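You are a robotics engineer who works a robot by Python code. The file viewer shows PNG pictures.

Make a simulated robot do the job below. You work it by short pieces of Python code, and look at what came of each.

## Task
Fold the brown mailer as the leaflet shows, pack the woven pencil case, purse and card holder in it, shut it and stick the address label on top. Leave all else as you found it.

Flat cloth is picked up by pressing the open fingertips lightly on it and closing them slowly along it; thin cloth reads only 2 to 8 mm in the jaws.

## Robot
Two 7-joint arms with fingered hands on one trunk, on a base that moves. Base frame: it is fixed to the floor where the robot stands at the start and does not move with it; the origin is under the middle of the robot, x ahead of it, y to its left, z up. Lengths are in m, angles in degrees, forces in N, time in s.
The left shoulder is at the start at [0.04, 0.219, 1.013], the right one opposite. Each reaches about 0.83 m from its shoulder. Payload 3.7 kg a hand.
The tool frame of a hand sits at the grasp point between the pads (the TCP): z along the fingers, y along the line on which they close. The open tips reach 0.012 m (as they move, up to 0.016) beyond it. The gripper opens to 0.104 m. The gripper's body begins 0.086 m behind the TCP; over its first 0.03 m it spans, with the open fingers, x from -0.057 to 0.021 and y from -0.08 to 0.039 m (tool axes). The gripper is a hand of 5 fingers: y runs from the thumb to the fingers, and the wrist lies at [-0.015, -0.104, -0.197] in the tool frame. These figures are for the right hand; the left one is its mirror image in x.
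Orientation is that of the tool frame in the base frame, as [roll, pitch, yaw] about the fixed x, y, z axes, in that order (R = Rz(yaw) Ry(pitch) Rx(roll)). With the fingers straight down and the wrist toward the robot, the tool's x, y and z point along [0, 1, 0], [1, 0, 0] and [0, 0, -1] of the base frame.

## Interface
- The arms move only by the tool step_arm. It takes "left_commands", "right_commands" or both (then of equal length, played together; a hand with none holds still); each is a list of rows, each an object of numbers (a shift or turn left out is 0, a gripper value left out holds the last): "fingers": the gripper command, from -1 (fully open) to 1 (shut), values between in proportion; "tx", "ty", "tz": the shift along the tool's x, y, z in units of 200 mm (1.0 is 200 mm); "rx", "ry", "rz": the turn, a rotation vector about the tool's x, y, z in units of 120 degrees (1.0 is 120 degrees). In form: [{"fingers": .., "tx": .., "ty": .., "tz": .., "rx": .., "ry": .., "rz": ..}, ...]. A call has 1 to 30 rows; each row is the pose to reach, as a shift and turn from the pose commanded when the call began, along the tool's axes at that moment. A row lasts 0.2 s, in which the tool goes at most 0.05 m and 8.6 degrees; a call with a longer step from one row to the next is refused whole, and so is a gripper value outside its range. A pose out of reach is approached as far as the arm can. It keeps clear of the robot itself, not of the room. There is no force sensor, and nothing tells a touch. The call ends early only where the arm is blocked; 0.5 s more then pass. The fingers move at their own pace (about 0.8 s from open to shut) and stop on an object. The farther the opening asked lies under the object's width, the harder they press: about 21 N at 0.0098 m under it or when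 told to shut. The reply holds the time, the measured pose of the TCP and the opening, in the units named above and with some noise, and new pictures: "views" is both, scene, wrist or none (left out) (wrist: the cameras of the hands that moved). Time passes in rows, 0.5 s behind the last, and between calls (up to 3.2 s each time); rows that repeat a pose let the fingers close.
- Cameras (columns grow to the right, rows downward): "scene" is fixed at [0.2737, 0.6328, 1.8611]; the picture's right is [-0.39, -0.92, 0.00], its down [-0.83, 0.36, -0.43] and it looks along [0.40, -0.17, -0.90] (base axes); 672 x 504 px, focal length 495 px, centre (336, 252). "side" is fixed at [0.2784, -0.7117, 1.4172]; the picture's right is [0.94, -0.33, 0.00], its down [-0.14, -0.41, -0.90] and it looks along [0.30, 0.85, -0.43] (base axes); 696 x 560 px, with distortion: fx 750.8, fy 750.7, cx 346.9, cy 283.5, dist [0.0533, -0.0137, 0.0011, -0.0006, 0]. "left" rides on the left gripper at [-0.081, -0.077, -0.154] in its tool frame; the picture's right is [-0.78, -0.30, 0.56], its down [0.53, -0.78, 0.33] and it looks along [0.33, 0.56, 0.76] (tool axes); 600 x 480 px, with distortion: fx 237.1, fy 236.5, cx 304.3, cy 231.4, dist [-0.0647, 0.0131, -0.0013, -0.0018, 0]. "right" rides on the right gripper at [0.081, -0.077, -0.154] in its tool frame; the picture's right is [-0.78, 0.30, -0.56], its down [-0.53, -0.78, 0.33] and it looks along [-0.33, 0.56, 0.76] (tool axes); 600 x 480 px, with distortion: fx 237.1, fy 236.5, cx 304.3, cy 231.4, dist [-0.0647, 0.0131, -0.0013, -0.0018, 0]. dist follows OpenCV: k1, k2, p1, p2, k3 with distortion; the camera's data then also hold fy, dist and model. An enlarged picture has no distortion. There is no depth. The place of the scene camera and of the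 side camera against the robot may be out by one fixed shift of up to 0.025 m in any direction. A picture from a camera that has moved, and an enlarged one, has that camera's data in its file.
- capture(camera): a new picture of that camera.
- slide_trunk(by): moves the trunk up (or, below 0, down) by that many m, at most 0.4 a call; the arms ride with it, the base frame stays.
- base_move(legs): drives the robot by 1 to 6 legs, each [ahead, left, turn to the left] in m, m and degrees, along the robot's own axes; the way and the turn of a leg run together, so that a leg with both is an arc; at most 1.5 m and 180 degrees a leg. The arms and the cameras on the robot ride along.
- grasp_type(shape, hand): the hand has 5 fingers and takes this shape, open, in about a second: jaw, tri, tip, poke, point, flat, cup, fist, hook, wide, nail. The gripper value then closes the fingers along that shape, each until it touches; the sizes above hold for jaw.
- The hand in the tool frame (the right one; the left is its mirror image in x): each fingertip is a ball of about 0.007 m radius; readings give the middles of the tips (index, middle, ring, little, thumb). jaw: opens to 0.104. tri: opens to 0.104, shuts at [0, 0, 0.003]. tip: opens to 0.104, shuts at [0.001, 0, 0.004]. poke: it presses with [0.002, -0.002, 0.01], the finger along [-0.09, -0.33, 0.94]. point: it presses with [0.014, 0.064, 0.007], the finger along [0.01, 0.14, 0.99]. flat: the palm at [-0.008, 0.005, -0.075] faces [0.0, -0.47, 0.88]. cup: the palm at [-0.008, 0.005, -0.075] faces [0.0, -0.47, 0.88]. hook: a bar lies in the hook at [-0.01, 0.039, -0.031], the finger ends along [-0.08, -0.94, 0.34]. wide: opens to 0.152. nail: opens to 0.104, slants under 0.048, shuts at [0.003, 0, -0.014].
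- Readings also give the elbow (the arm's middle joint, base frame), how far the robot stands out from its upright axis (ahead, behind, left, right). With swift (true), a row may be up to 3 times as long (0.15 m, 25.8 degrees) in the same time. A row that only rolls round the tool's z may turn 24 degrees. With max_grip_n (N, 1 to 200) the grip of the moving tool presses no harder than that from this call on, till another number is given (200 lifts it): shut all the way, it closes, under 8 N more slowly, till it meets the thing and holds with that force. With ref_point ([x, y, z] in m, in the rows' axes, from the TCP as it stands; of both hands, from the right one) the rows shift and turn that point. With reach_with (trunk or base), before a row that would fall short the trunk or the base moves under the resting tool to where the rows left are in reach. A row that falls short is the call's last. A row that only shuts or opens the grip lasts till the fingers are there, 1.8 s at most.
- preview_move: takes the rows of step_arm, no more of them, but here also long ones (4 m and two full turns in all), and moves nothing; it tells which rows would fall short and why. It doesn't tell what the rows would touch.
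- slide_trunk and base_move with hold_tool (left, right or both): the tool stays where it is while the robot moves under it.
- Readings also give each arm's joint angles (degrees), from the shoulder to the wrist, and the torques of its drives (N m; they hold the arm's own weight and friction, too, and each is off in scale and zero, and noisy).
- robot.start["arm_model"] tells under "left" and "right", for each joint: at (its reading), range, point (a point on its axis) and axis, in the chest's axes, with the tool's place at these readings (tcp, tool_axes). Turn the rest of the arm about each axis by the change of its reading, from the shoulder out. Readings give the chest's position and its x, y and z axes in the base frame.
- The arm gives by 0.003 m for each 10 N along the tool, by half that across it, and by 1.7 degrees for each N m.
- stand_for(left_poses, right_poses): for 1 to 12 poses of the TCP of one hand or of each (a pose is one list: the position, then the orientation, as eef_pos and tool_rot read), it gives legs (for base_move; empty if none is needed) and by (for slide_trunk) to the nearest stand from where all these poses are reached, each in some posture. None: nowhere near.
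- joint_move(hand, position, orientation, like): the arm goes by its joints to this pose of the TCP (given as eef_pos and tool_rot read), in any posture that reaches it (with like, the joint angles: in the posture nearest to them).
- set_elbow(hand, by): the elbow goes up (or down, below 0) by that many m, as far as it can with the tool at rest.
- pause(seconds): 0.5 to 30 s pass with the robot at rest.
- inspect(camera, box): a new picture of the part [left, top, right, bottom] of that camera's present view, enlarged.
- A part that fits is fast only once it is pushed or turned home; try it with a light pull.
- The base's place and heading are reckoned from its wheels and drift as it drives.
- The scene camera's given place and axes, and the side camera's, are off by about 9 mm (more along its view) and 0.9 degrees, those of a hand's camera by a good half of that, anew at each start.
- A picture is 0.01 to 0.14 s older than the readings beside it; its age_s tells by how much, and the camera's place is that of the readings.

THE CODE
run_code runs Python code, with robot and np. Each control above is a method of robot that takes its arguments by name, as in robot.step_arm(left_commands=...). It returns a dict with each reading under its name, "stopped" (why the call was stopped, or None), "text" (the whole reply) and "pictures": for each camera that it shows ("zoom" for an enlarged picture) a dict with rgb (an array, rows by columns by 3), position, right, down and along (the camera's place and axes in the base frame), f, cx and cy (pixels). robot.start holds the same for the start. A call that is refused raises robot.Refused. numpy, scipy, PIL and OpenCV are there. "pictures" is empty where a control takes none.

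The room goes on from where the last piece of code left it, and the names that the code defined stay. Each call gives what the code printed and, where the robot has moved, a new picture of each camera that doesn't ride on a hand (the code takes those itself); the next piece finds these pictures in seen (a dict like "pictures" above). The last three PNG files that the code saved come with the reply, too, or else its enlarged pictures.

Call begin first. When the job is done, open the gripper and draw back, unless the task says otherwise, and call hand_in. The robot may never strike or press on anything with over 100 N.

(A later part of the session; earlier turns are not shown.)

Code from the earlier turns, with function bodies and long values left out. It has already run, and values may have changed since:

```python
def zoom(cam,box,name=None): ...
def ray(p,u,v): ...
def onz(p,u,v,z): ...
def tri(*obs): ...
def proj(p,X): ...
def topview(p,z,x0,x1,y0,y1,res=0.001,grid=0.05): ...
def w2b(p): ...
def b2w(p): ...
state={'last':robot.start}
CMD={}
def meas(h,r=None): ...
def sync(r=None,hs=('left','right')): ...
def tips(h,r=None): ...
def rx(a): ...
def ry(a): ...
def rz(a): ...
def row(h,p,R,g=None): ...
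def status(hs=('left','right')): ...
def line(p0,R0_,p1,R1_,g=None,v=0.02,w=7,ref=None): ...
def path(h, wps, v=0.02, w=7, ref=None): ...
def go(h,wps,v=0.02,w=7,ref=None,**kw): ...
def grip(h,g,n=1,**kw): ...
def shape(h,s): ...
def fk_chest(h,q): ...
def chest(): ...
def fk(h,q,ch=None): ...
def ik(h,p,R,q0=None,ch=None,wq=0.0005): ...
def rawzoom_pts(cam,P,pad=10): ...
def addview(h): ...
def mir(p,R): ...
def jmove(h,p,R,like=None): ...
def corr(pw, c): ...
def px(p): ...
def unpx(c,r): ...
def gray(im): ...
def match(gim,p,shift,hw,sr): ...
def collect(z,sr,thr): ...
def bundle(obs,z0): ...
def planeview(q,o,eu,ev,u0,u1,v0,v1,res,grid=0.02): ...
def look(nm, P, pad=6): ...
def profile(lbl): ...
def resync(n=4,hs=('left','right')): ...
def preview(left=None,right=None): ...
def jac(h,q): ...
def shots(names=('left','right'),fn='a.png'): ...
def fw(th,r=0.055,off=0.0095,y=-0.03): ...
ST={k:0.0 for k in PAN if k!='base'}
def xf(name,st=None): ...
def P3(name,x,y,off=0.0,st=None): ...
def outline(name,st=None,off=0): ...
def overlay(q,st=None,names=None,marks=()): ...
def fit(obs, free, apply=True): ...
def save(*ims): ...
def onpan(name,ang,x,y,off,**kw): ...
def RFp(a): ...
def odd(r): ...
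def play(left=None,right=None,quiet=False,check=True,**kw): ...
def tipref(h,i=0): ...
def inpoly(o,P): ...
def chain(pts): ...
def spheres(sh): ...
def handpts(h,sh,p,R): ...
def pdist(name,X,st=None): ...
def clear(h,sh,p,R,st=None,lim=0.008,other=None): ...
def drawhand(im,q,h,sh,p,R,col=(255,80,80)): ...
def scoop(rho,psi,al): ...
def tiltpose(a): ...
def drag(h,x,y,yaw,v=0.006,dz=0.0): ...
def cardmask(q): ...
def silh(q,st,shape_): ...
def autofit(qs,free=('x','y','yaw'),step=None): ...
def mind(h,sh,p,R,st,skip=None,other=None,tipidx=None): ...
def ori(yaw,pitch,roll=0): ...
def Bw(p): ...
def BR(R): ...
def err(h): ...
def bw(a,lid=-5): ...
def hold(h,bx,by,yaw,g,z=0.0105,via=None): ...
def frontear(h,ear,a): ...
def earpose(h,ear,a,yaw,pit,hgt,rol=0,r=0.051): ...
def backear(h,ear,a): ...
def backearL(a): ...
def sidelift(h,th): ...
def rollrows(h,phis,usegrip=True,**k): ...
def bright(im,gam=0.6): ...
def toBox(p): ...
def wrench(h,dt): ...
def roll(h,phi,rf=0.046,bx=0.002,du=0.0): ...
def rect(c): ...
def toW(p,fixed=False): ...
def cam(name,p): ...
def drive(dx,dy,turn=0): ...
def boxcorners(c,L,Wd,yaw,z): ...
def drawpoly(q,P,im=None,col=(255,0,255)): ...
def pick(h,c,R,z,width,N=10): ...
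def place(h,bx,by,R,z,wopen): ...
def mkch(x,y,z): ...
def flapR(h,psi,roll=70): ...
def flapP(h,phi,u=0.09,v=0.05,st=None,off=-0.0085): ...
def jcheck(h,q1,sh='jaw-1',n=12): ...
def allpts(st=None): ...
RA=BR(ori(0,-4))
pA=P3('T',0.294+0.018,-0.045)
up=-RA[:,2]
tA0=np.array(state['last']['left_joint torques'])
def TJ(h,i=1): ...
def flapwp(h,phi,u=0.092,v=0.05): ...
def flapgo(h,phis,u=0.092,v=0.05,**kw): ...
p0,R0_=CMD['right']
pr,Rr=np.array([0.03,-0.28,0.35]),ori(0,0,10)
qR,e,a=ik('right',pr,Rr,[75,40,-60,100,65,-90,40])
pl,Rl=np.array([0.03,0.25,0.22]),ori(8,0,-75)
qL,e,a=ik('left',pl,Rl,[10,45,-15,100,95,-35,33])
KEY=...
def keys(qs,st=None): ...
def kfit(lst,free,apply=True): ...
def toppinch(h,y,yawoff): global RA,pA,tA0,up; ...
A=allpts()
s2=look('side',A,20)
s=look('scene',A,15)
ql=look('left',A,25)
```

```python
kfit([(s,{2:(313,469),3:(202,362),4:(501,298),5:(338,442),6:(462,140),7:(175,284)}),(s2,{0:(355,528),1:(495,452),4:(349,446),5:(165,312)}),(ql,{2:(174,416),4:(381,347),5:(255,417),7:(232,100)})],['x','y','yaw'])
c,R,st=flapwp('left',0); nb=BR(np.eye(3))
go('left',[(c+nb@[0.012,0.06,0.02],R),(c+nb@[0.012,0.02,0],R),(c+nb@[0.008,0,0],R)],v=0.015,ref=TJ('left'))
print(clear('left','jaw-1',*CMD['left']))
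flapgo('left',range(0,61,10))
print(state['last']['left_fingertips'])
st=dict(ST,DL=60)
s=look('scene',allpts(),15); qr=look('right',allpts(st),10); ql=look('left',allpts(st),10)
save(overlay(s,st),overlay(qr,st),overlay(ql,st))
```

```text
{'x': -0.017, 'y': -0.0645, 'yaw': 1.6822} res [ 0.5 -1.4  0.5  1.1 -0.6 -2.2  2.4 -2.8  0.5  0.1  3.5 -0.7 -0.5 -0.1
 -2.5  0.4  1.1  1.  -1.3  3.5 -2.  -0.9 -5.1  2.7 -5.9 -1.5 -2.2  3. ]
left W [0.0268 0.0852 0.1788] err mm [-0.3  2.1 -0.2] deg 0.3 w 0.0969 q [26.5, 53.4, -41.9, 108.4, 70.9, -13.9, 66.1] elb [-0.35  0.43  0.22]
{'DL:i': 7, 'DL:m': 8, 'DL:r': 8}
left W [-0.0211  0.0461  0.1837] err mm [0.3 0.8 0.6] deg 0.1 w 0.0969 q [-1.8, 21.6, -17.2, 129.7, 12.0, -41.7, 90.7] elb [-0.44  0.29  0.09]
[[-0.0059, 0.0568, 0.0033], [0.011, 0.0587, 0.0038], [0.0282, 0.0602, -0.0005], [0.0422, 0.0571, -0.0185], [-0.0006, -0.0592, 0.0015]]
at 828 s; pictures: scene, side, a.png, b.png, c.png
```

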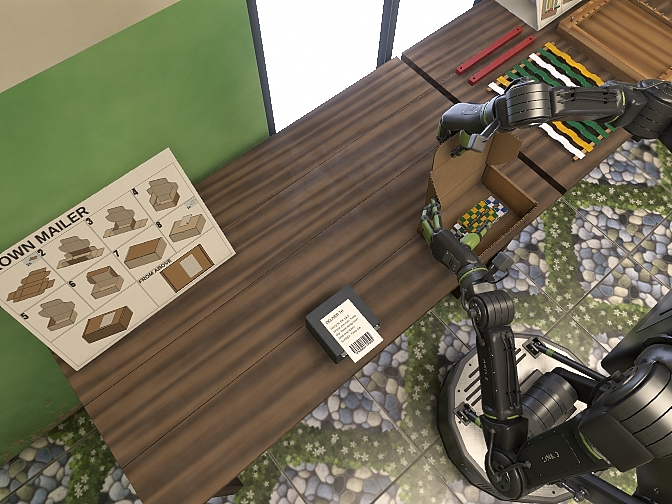

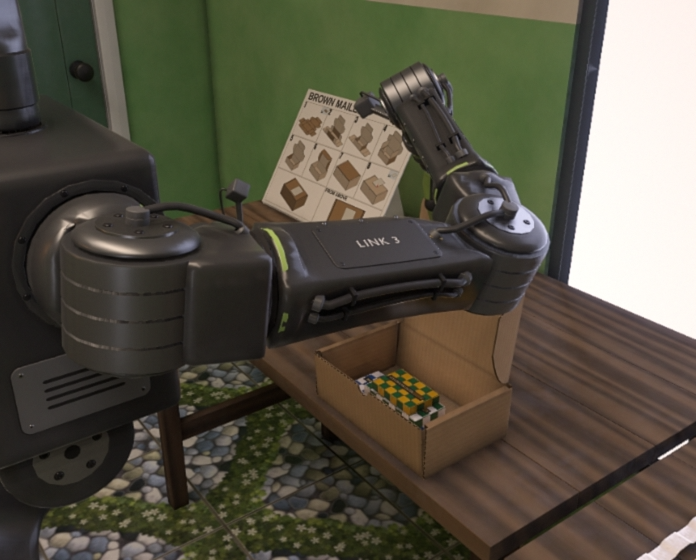

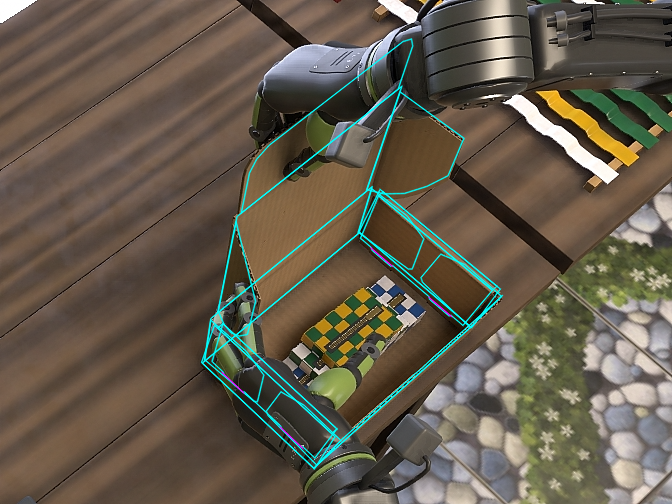

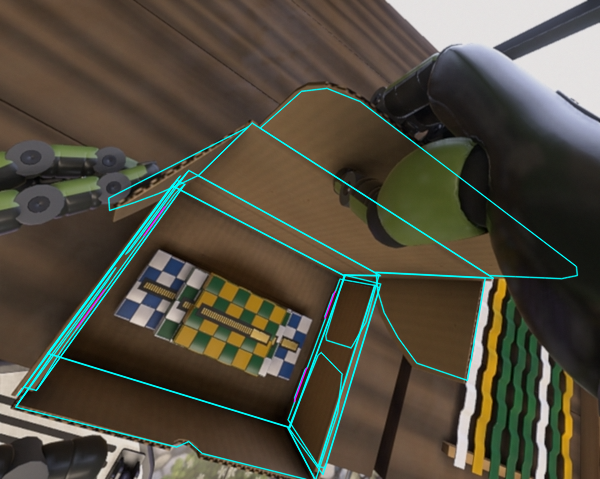

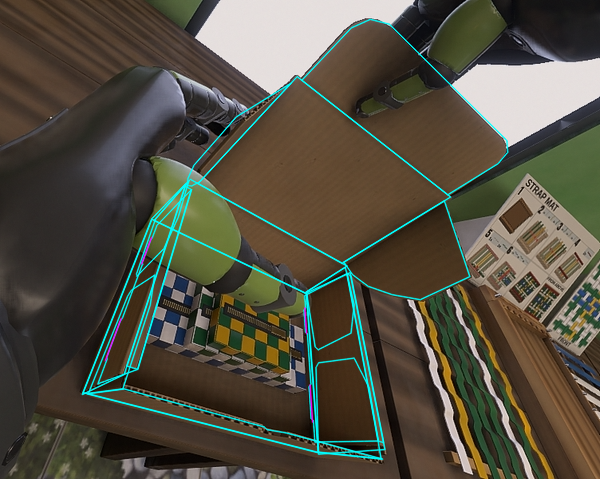

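```python
flapgo('left',[70,80,88,94])
print(state['last']['left_fingertips'])
st=dict(ST,DL=99)
qr=look('right',allpts(st),10); ia=overlay(qr,st)
flapgo('left',[85,70,55,45])
c,R,_=flapwp('left',45); nb=BR(np.eye(3))
go('left',[(c+nb@[0.0,0.05,0.01],R)],v=0.015,ref=TJ('left'))
st=dict(ST,DL=70)
s=look('scene',allpts(),15); qr=look('right',allpts(st),10)
save(ia,overlay(qr,st),overlay(s,st))
```

```text
left W [-0.0247  0.0082  0.1848] err mm [ 1.  -0.1  0.8] deg 0.2 w 0.0978 q [-3.4, 8.3, -26.6, 131.0, -17.4, -49.5, 101.4] elb [-0.45  0.22  0.07]
[[-0.0062, 0.0601, 0.0025], [0.011, 0.0587, 0.0038], [0.0282, 0.0602, -0.0005], [0.0422, 0.0571, -0.0185], [-0.0003, -0.0598, 0.0013]]
left W [-0.0153  0.0588  0.1827] err mm [-1.2 -0.2  0.5] deg 0.3 w 0.0971 q [4.2, 36.9, -23.3, 126.5, 15.9, -33.8, 102.1] elb [-0.41  0.36  0.14]
left W [-0.0175  0.1096  0.1922] err mm [-1.9  0.6 -0. ] deg 0.2 w 0.0971 q [1.4, 48.1, -18.6, 126.7, 22.8, -27.3, 105.0] elb [-0.43  0.41  0.17]
at 836 s; pictures: scene, side, a.png, b.png, c.png
```

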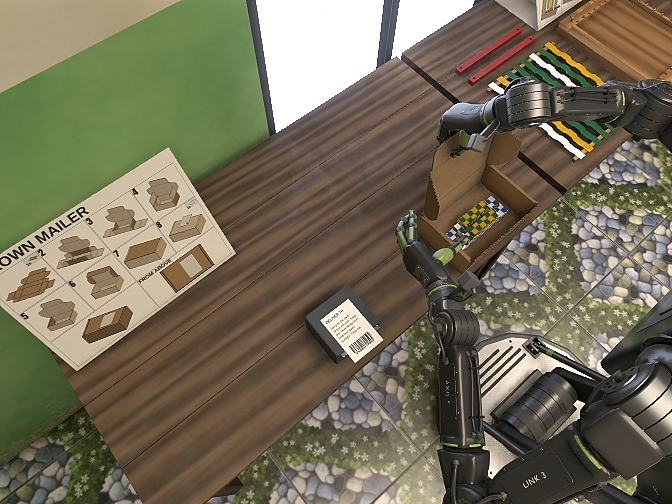

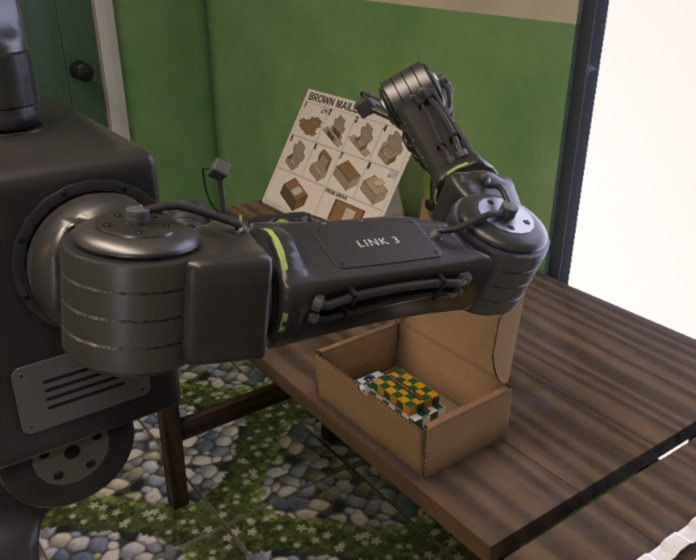

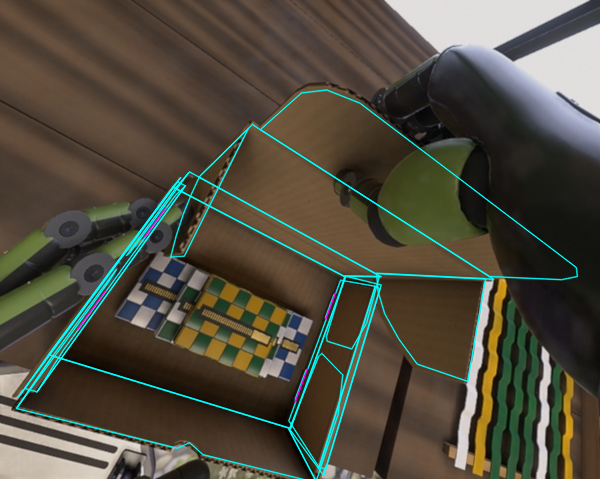

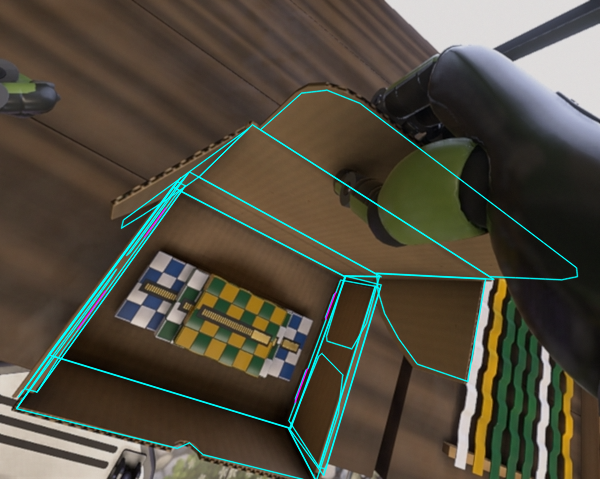

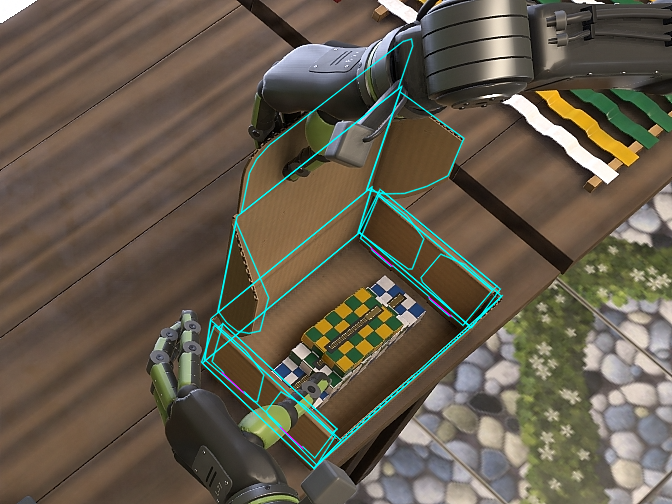

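```python
ST['DL']=63
LT=0.048
def tuckwp(T,y=-0.01,lid=None,pit=None):
    st=dict(ST,T=T)
    if lid is not None: st['lid']=lid
    if pit is None: pit=np.interp(T,[0,20,50,105],[-4,24,48,78])
    return P3('T',0.294+LT,y,0,st),BR(ori(1,pit)),st
pH=Bw([-0.042,0.1125,0.056]); RH=BR(ori(-90,12))
qH,e,a=ik('left',pH,RH,[30,60,-40,100,100,-60,-40]); print(np.round(qH),e,a,np.round(fk('left',qH)[2][3],2))
print(clear('left','jaw0',pH,RH,None,0.015))
q=None
for T in(0,20,40,60,80,100):
    p,R,st=tuckwp(T); q,e,a=ik('right',p,R,q); print(T,np.round(p,3),np.round(q),round(e,4),clear('right','jaw1',p,R,st,0.012,('left','jaw1',pH,RH)))
rows=[row('right',*tuckwp(T)[:2],None) for T in range(0,106,5)]
print(robot.preview_move(right_commands=rows)['text'][:400])
```

```text
[ 39.  40. -50.  98.  91. -64. -53.] 1.4926188962315025e-07 0.0001975481820605539 [-0.28  0.38  0.2 ]
{'DL:palm': 13}
0 [ 0.082 -0.072  0.268] [ 84.  17. -66.  85.  53. -94.  56.] 0.0 {'T:i': -4, 'T:l': -2, 'T:m': -5, 'T:r': -4, 'T:t': -4}
20 [ 0.065 -0.072  0.267] [ 76.  26. -72. 112.  23. -90.  72.] 0.0 {'T:i': -4, 'T:l': -4, 'T:m': -4, 'T:r': -3, 'T:t': -4}
40 [ 0.05  -0.073  0.26 ] [ 71.  28. -80. 121.  -1. -90.  80.] 0.0 {'T:i': -4, 'T:l': -4, 'T:m': -5, 'T:r': -4, 'T:t': -4}
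60 [ 0.039 -0.073  0.248] [ 66.  29. -88. 123. -24. -90.  87.] 0.0 {'T:i': -4, 'T:l': -2, 'T:m': -5, 'T:r': -4, 'T:t': -3}
80 [ 0.032 -0.073  0.233] [ 62.  29. -96. 119. -42. -91.  94.] 0.0 {'T:i': -5, 'T:l': 0, 'T:m': -6, 'T:r': -4, 'T:t': -3}
100 [ 0.03  -0.073  0.216] [  59.   27. -102.  111.  -58.  -93.  102.] 0.0 {'T:i': -6, 'T:l': 1, 'T:m': -6, 'T:r': -5, 'T:t': -4}
every row is in reach
right fingertips at the last pose, as now bent (base frame): [[0.711, 0.109, 0.998], [0.717, 0.092, 0.998], [0.719, 0.076, 0.998], [0.713, 0.058, 1.001], [0.709, 0.102, 0.986]]
at 838 s; pictures: scene, side
```

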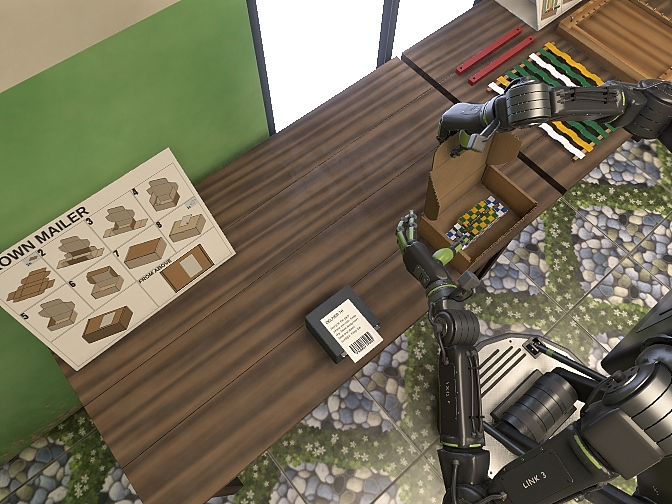

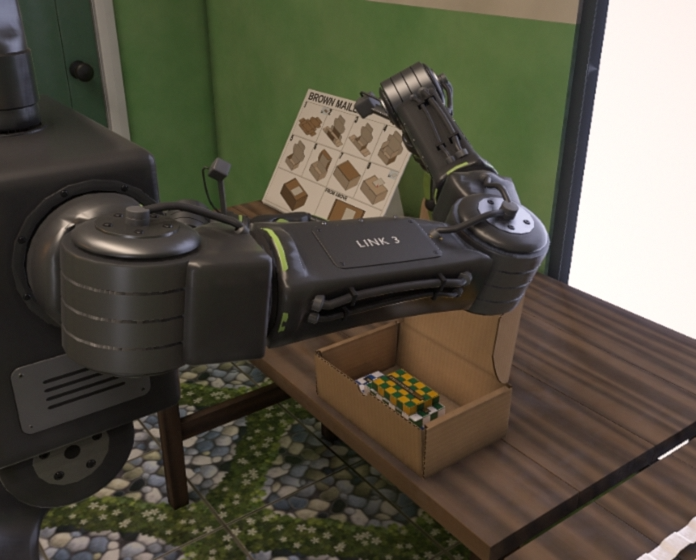

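```python
p0,R0_=CMD['left']
go('left',[(p0+[0.0,0.12,0.03],R0_)],v=0.02)
pl=pH+[0.0,0.15,0.15]
qL,e,a=ik('left',pl,RH,[40,50,-45,100,100,-60,-60]); print(np.round(qL),e,a); jcheck('left',qL,n=8)
```

```text
left W [-0.0156  0.2285  0.2219] err mm [-0.  -0.4 -0.3] deg 0.2 w 0.0971 q [-15.2, 75.8, -2.8, 119.8, 40.2, -3.5, 109.7] elb [-0.45  0.49  0.31]
[ 50.  60. -39.  99. 115. -81. -58.] 1.3442285505467996e-07 0.00021608703393895766
[-0.015  0.229  0.225] 0.103 disp:l elb [-0.45  0.49  0.31]
[0.005 0.25  0.198] 0.089 disp:l elb [-0.44  0.49  0.3 ]
[0.011 0.258 0.172] 0.078 disp:l elb [-0.42  0.48  0.29]
[0.006 0.255 0.154] 0.068 disp:r elb [-0.4   0.48  0.28]
[-0.008  0.242  0.148] 0.064 disp:t elb [-0.38  0.47  0.28]
[-0.026  0.226  0.155] 0.068 disp:t elb [-0.36  0.47  0.28]
[-0.045  0.211  0.175] 0.08 DL:i elb [-0.33  0.46  0.29]
[-0.062  0.197  0.206] 0.077 DL:r elb [-0.31  0.45  0.3 ]
at 842 s; pictures: scene, side
```

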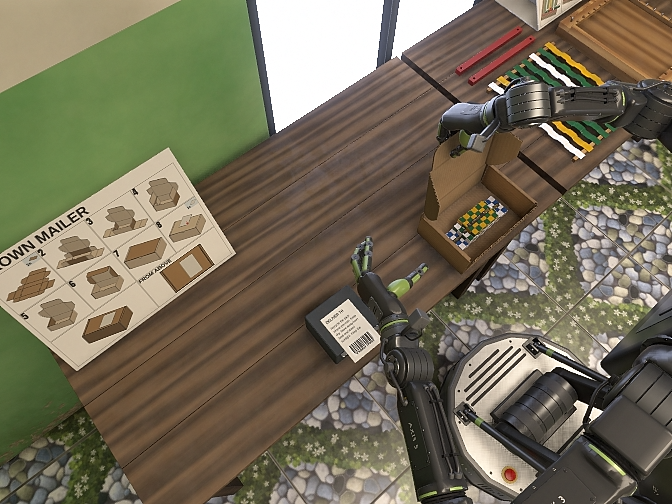

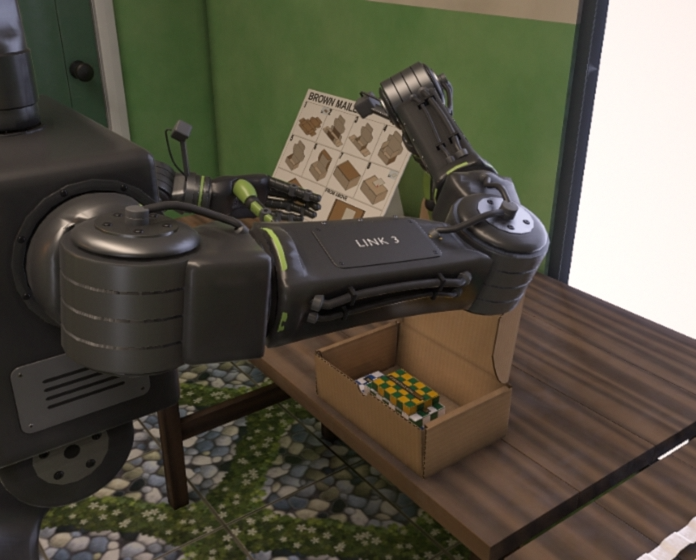

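```python
jmove('left',pl+[0,0,0.03],RH,like=qL); status(['right'])
upH=-RH[:,2]
go('left',[(pH+upH*0.12+[0,0.02,0],RH,1-0.04/0.052),(pH+upH*0.05,RH)],v=0.02)
print(clear('left','jaw0',*CMD['left'],None,0.02))
s=look('scene',allpts(),25); qr=cam('right',robot.capture(camera='right')['pictures']['right']); ql=cam('left',robot.capture(camera='left')['pictures']['left'])
save(overlay(s),overlay(qr),overlay(ql))
```

```text
left W [-0.063   0.1961  0.2353] err mm [-0.7 -0.5 -0.7] deg 0.2 w 0.0971 q [52.5, 59.2, -35.3, 99.4, 115.2, -85.1, -53.5] elb [-0.3   0.45  0.3 ]
right W [ 0.0774 -0.0155  0.2375] err mm [0.4 0.1 3.5] deg 0.4 w 0.0053 q [82.8, 10.2, -70.0, 81.6, 50.1, -91.2, 59.5] elb [-0.14 -0.29  0.36]
left W [-0.0636  0.0578  0.104 ] err mm [-1.   0.8 -0.9] deg 0.2 w 0.0409 q [43.7, 43.4, -48.3, 103.0, 94.7, -66.8, -47.8] elb [-0.27  0.39  0.23]
{'DL:palm': 16}
at 851 s; pictures: scene, side, a.png, b.png, c.png
```

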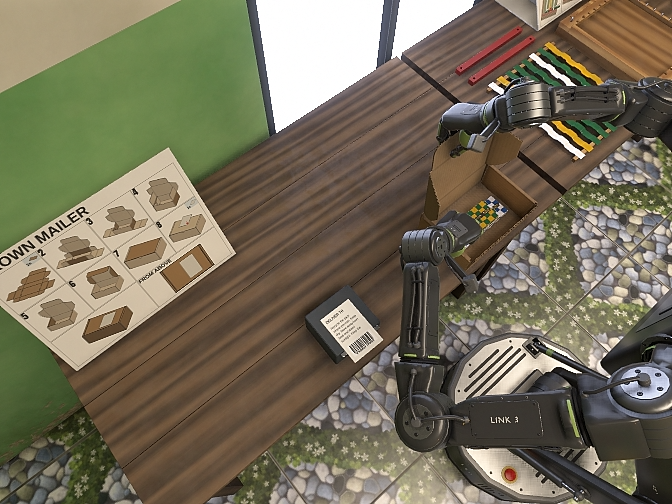

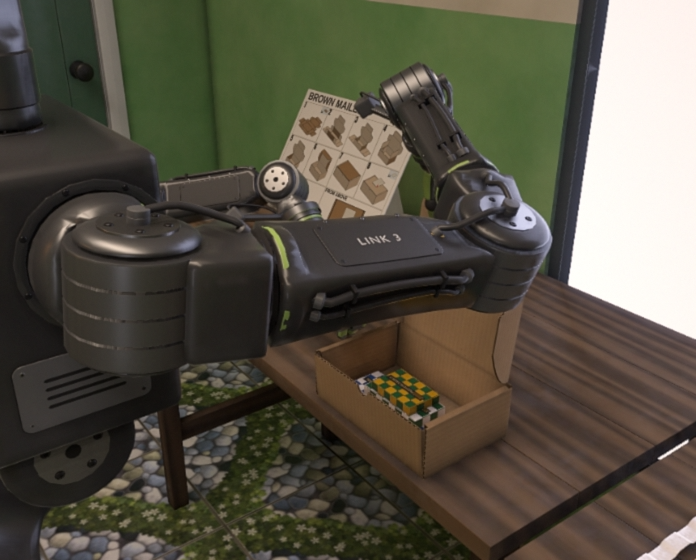

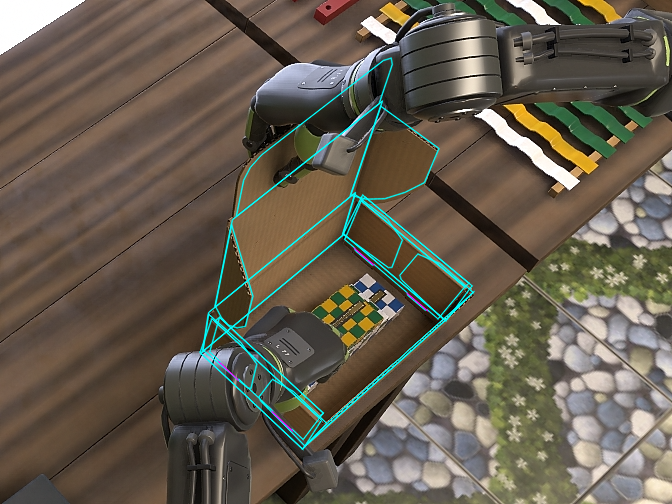

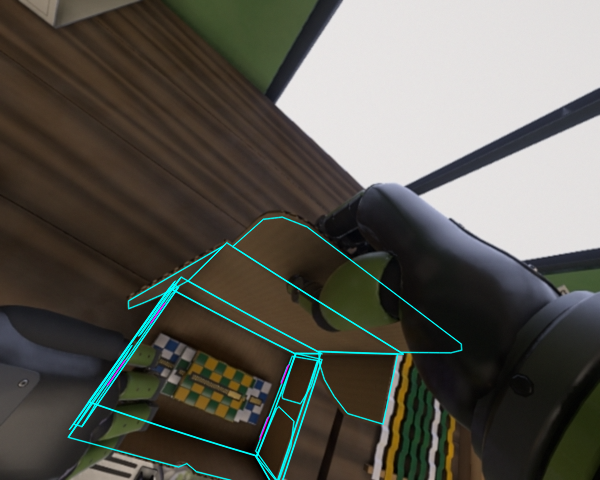

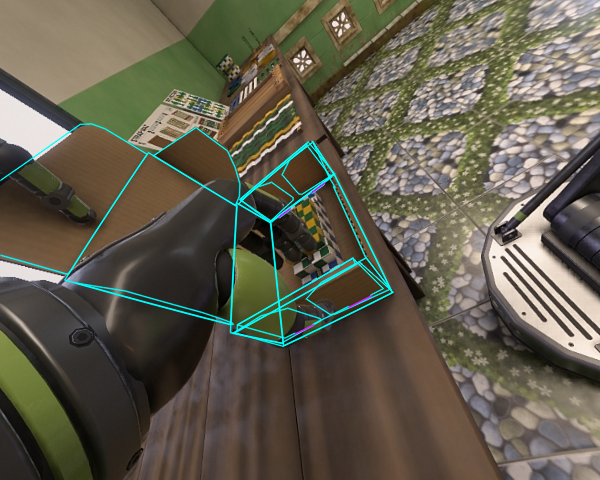

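```python
go('left',[(pH,RH)],v=0.008)
for w in(0.026,0.015,0.004):
    grip('left',1-w/0.052,quiet=True,max_grip_n=15); print(state['last']['left_grip_width'],np.array(state['last']['left_fingertips'])[:,1])
grip('left',1,n=1)
go('left',[(pH-[0,0,0.0015],RH)],v=0.003)
go('right',[(pA,RA)],v=0.003,quiet=True)
grip('right',1-0.02/0.052,quiet=True); grip('right',1-0.035/0.052,quiet=True,max_grip_n=200)
p,R,st=tuckwp(0,pit=4)
go('right',[(pA+up*0.03,RA),(p,R)],v=0.01)
s=look('scene',allpts(),25); qr=look('right',allpts(),15); ql=cam('left',robot.capture(camera='left')['pictures']['left'])
save(overlay(s),overlay(qr),overlay(ql))
```

```text
left W [-0.063   0.047   0.0562] err mm [-0.7  0.3  0.2] deg 0.2 w 0.0409 q [39.9, 40.5, -50.3, 98.8, 91.7, -63.3, -52.3] elb [-0.28  0.38  0.21]
0.0278 [ 0.0195  0.0203  0.0219  0.0232 -0.0207]
0.0162 [ 0.0101  0.0111  0.0099  0.0126 -0.012 ]
0.0115 [ 0.0085  0.0102  0.01    0.0123 -0.0113]
left W [-0.0625  0.0468  0.0566] err mm [-0.2  0.1  0.6] deg 0.2 w 0.0109 q [40.0, 40.5, -50.3, 98.7, 91.7, -63.4, -52.4] elb [-0.28  0.38  0.21]
left W [-0.0625  0.0468  0.0561] err mm [-0.2  0.1  1.6] deg 0.1 w 0.0108 q [39.9, 40.5, -50.3, 98.6, 91.8, -63.3, -52.7] elb [-0.28  0.38  0.21]
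right W [ 0.0815 -0.0717  0.2694] err mm [-0.5 -0.1  1. ] deg 0.4 w 0.0337 q [82.6, 20.2, -67.5, 93.8, 46.4, -92.0, 61.2] elb [-0.14 -0.35  0.36]
at 862 s; pictures: scene, side, a.png, b.png, c.png
```

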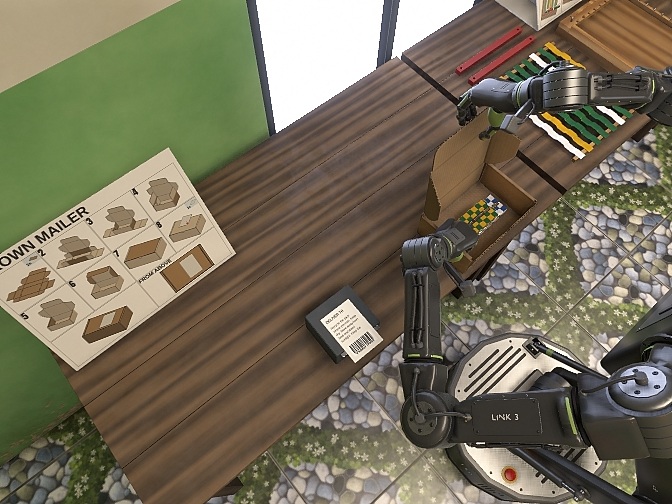

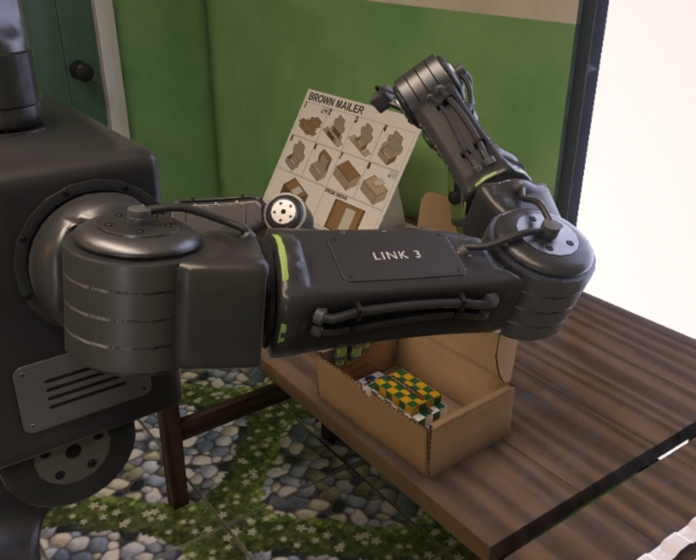

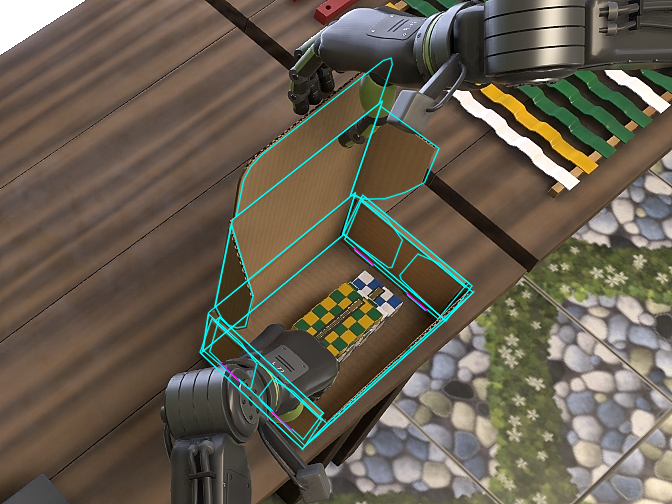

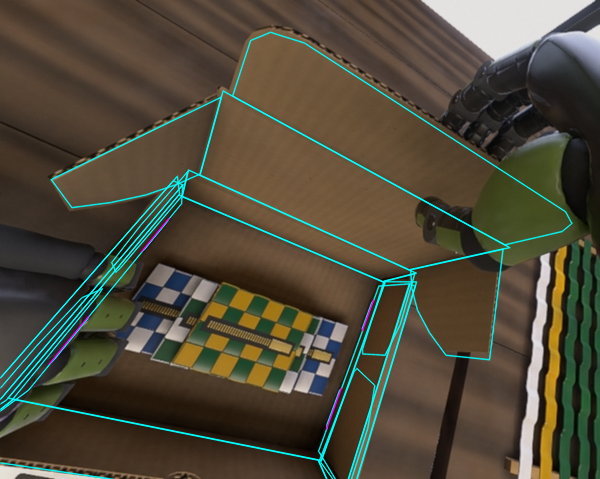

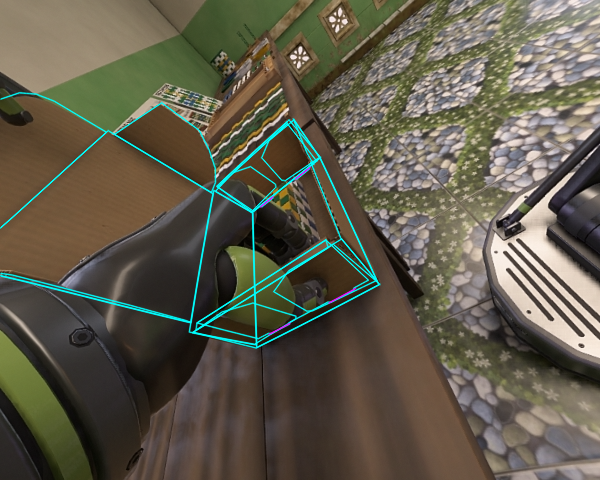

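```python
for w in(0.02,0.01,0.003):
    grip('right',1-w/0.052,quiet=True,max_grip_n=25)
grip('right',1,n=1); print(np.array(state['last']['right_fingertips']))
tB0=np.array(state['last']['right_joint torques'])
L0=ST['lid']
go('right',[tuckwp(6,lid=L0+1.5,pit=20)[:2],tuckwp(15,lid=L0+1.5,pit=28)[:2]]+[tuckwp(T,lid=L0+1,pit=pt)[:2] for T,pt in((25,35),(35,42),(45,48))],v=0.004,w=4)
print(np.array(state['last']['right_fingertips']))
st=dict(ST,T=45,lid=L0+1)
s=look('scene',allpts(),25); qr=cam('right',robot.capture(camera='right')['pictures']['right']); ql=cam('left',robot.capture(camera='left')['pictures']['left'])
save(overlay(s,st),overlay(qr,st),overlay(ql,st))
```

```text
right W [ 0.0818 -0.0713  0.2696] err mm [-0.2  0.3  1.2] deg 0.3 w 0.0049 q [84.0, 20.6, -68.9, 93.8, 47.6, -91.1, 61.5] elb [-0.15 -0.35  0.36]
[[ 0.0062  0.0073  0.0032]
 [-0.011   0.0081  0.0028]
 [-0.0277  0.0081  0.0003]
 [-0.0431  0.0104 -0.0122]
 [ 0.0011 -0.0051  0.0011]]
right W [ 0.0421 -0.0729  0.2628] err mm [-1.7 -0.1  5.9] deg 0.7 w 0.0053 q [71.9, 29.4, -86.7, 123.9, -11.7, -90.7, 85.8] elb [-0.18 -0.39  0.3 ]
[[ 0.005   0.0077  0.0035]
 [-0.0109  0.0087  0.0027]
 [-0.0277  0.0091  0.0005]
 [-0.0433  0.0132 -0.0115]
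 [ 0.0002 -0.0043  0.0006]]
at 870 s; pictures: scene, side, a.png, b.png, c.png
```

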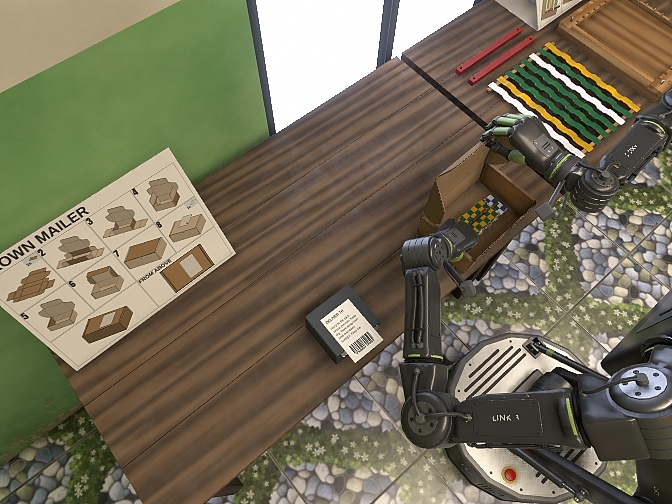

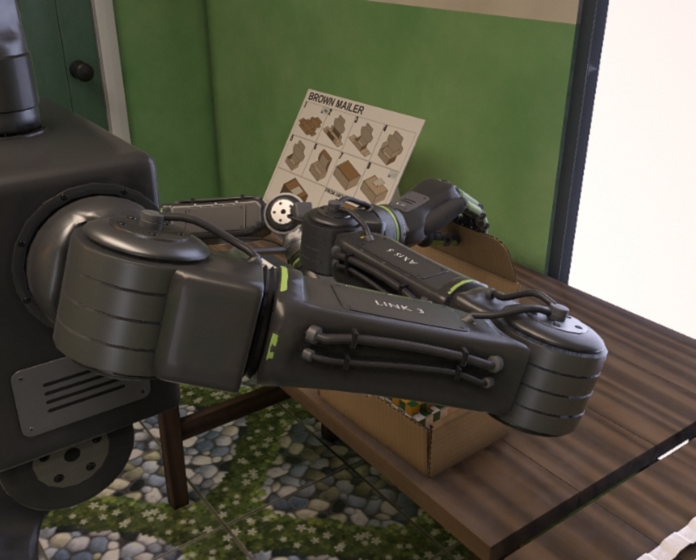

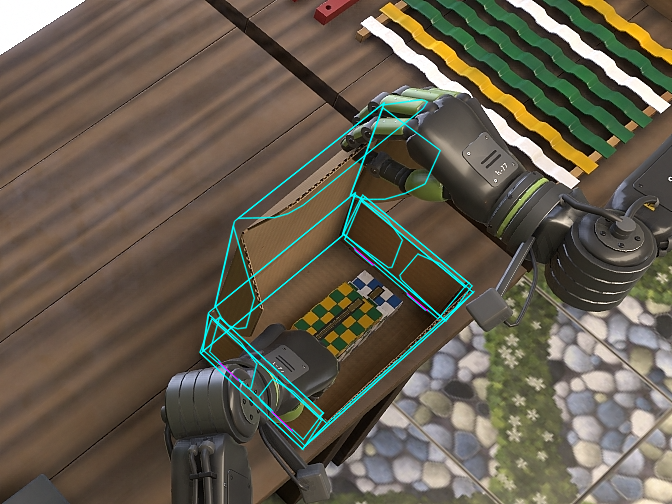

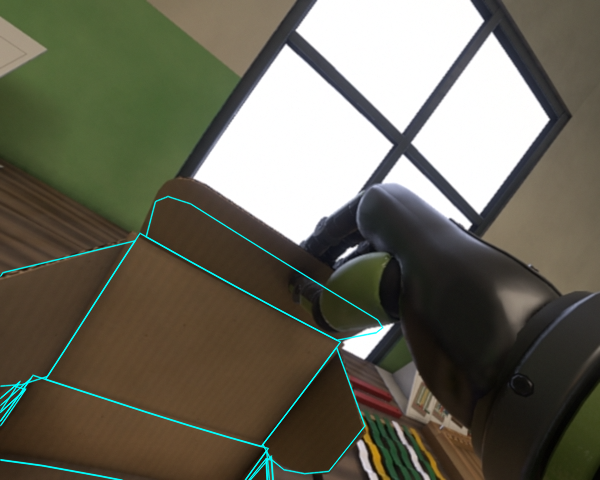

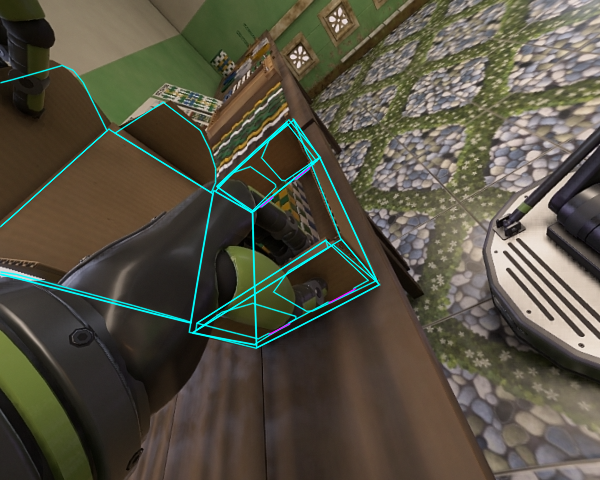

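```python
go('right',[tuckwp(T,lid=L0,pit=pt)[:2] for T,pt in((55,54),(65,60),(78,68))],v=0.004,w=4)
print(np.array(state['last']['right_fingertips']))
st=dict(ST,T=76,lid=L0)
s=look('scene',allpts(),25); qr=cam('right',robot.capture(camera='right')['pictures']['right']); ql=cam('left',robot.capture(camera='left')['pictures']['left'])
save(overlay(s,st),overlay(qr,st),overlay(ql,st))
```

```text
right W [ 0.0304 -0.0742  0.2382] err mm [-1.6 -1.1  3.7] deg 0.4 w 0.0041 q [63.6, 28.4, -99.1, 117.8, -46.2, -92.6, 96.7] elb [-0.19 -0.39  0.26]
[[ 0.0063  0.0077  0.0037]
 [-0.0094  0.0094  0.0028]
 [-0.0265  0.0087  0.0009]
 [-0.0425  0.0095 -0.0131]
 [ 0.0002 -0.004   0.001 ]]
at 872 s; pictures: scene, side, a.png, b.png, c.png
```

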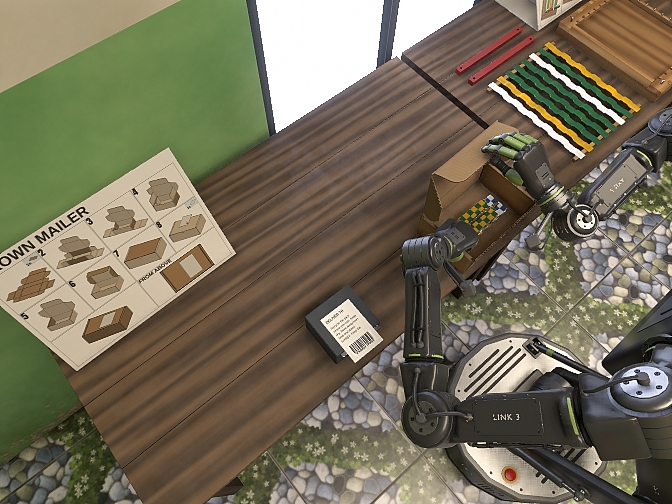

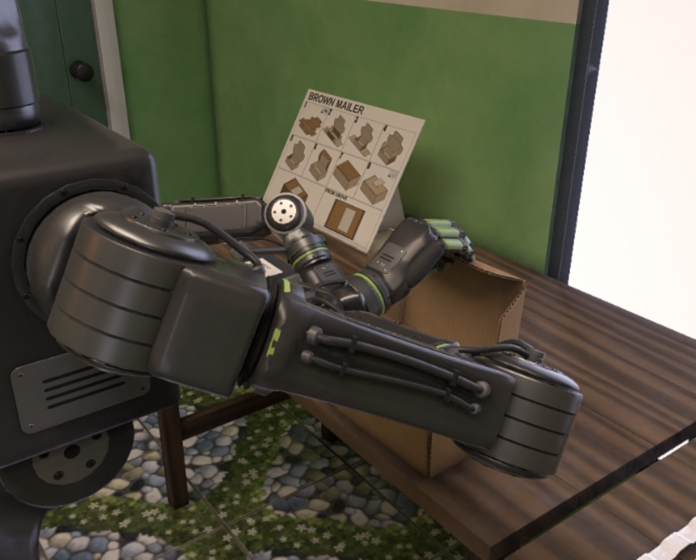

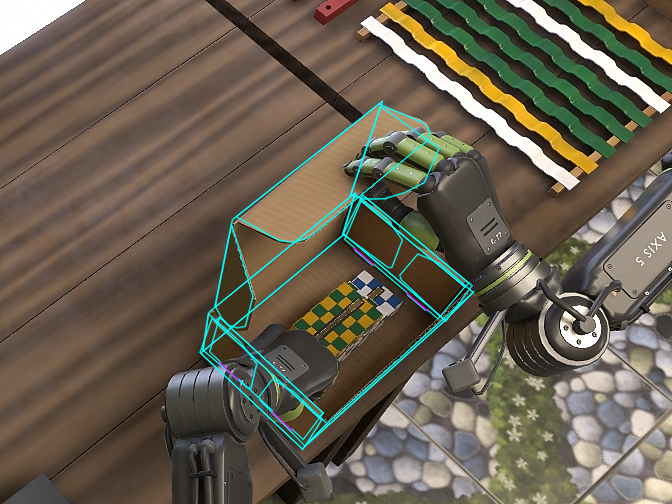

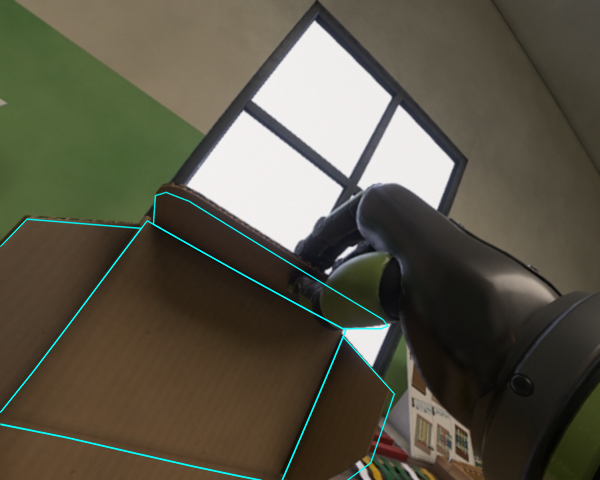

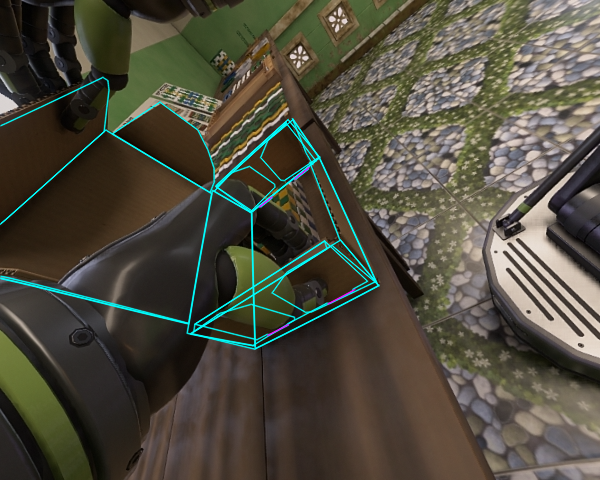

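```python
go('right',[tuckwp(T,lid=L0,pit=pt)[:2] for T,pt in((90,76),(103,84))],v=0.004,w=4)
print(np.array(state['last']['right_fingertips']))
st=dict(ST,T=99,lid=L0)
s=look('scene',allpts(),25); qr=cam('right',robot.capture(camera='right')['pictures']['right']); ql=cam('left',robot.capture(camera='left')['pictures']['left'])
save(overlay(s,st),overlay(qr,st),overlay(ql,st))
```

```text
right W [ 0.0279 -0.0731  0.216 ] err mm [-2.5  0.1  2.2] deg 0.4 w 0.0041 q [59.3, 25.3, -105.7, 104.5, -66.9, -96.4, 107.6] elb [-0.2  -0.37  0.23]
[[ 0.0052  0.0078  0.0037]
 [-0.0097  0.0076  0.0034]
 [-0.0284  0.0074  0.0017]
 [-0.042   0.0083 -0.0129]
 [-0.0003 -0.0051  0.0005]]
at 873 s; pictures: scene, side, a.png, b.png, c.png
```

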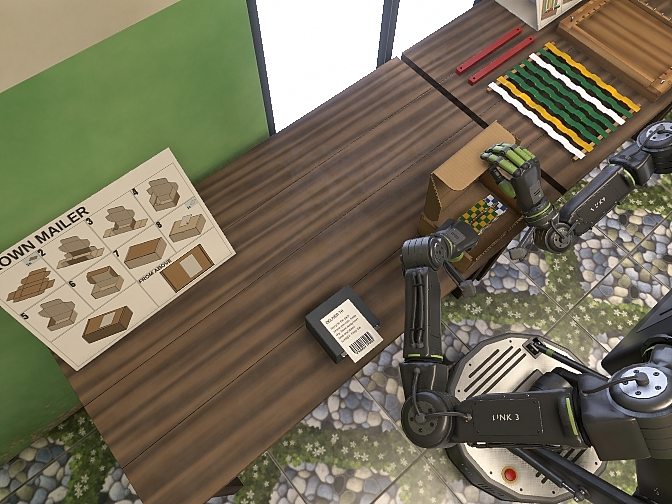

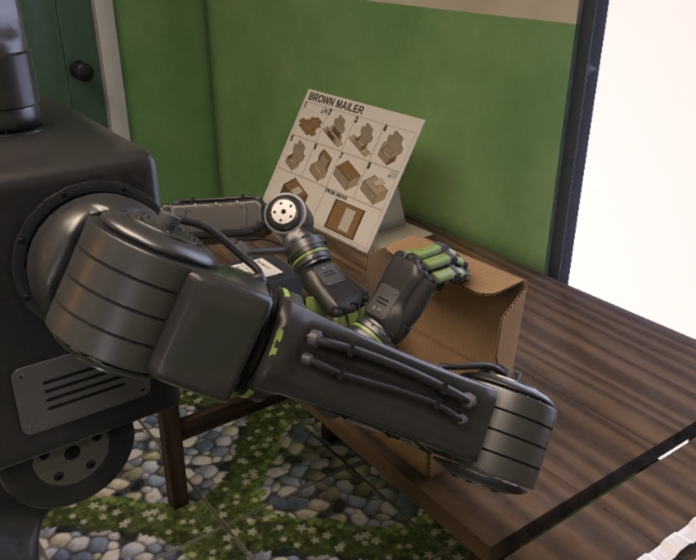

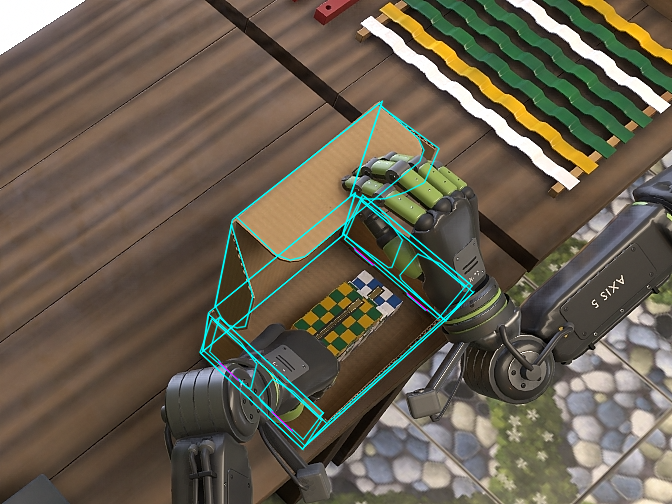

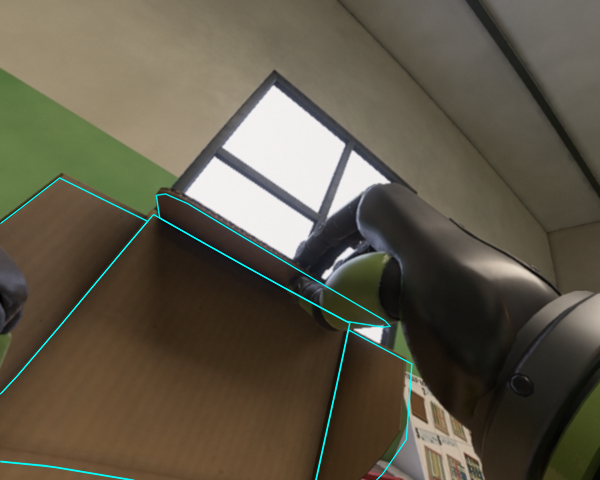

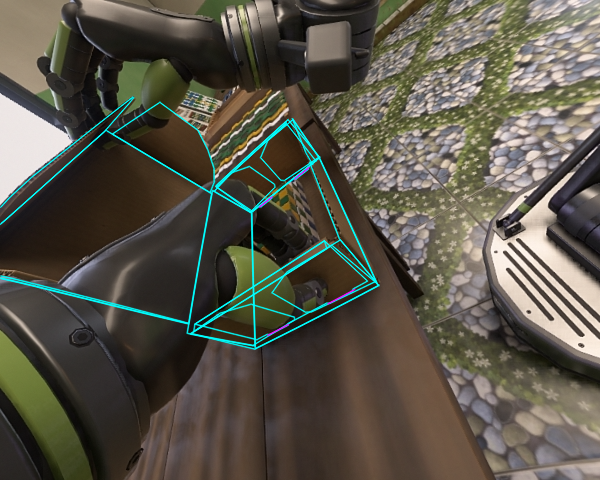

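```python
go('right',[tuckwp(T,lid=L0,pit=pt)[:2] for T,pt in((90,76),(78,68),(66,60))],v=0.005,w=5)
go('left',[(pH+[0,0,0.0005],RH)],v=0.003,quiet=True)
d=np.array([0.035,0,0])
play(left=path('left',[(CMD['left'][0]+d,None)],v=0.004),right=path('right',[(CMD['right'][0]+d,None)],v=0.004))
ST['x']+=0.035; ST['T']=64
grip('right',1-0.02/0.052,quiet=True); grip('right',1-0.04/0.052,quiet=True,max_grip_n=200)
p0,R0_=CMD['right']
go('right',[(p0-R0_[:,2]*0.05,R0_)],v=0.01)
s=look('scene',allpts(),25); qr=cam('right',robot.capture(camera='right')['pictures']['right']); ql=cam('left',robot.capture(camera='left')['pictures']['left'])
save(overlay(s),overlay(qr),overlay(ql))
```

```text
right W [ 0.0353 -0.0727  0.2426] err mm [-0.6  0.3 -1.1] deg 0.3 w 0.0041 q [66.8, 29.0, -95.0, 121.5, -33.0, -91.7, 92.5] elb [-0.19 -0.39  0.28]
left W [-0.0281  0.047   0.0558] err mm [-0.8  0.3 -0.7] deg 0.3 w 0.0101 q [43.7, 36.4, -50.1, 90.1, 93.1, -66.1, -56.2] elb [-0.26  0.36  0.21]
right W [ 0.0711 -0.0731  0.2446] err mm [ 0.1 -0.1  0.9] deg 0.3 w 0.0041 q [68.5, 28.7, -93.8, 115.4, -30.9, -86.1, 94.8] elb [-0.18 -0.39  0.29]
right W [ 0.0277 -0.075   0.2687] err mm [ 0.1  0.  -0. ] deg 0.3 w 0.0379 q [68.9, 29.5, -93.1, 125.4, -30.1, -93.7, 89.7] elb [-0.18 -0.39  0.29]
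at 883 s; pictures: scene, side, a.png, b.png, c.png
```

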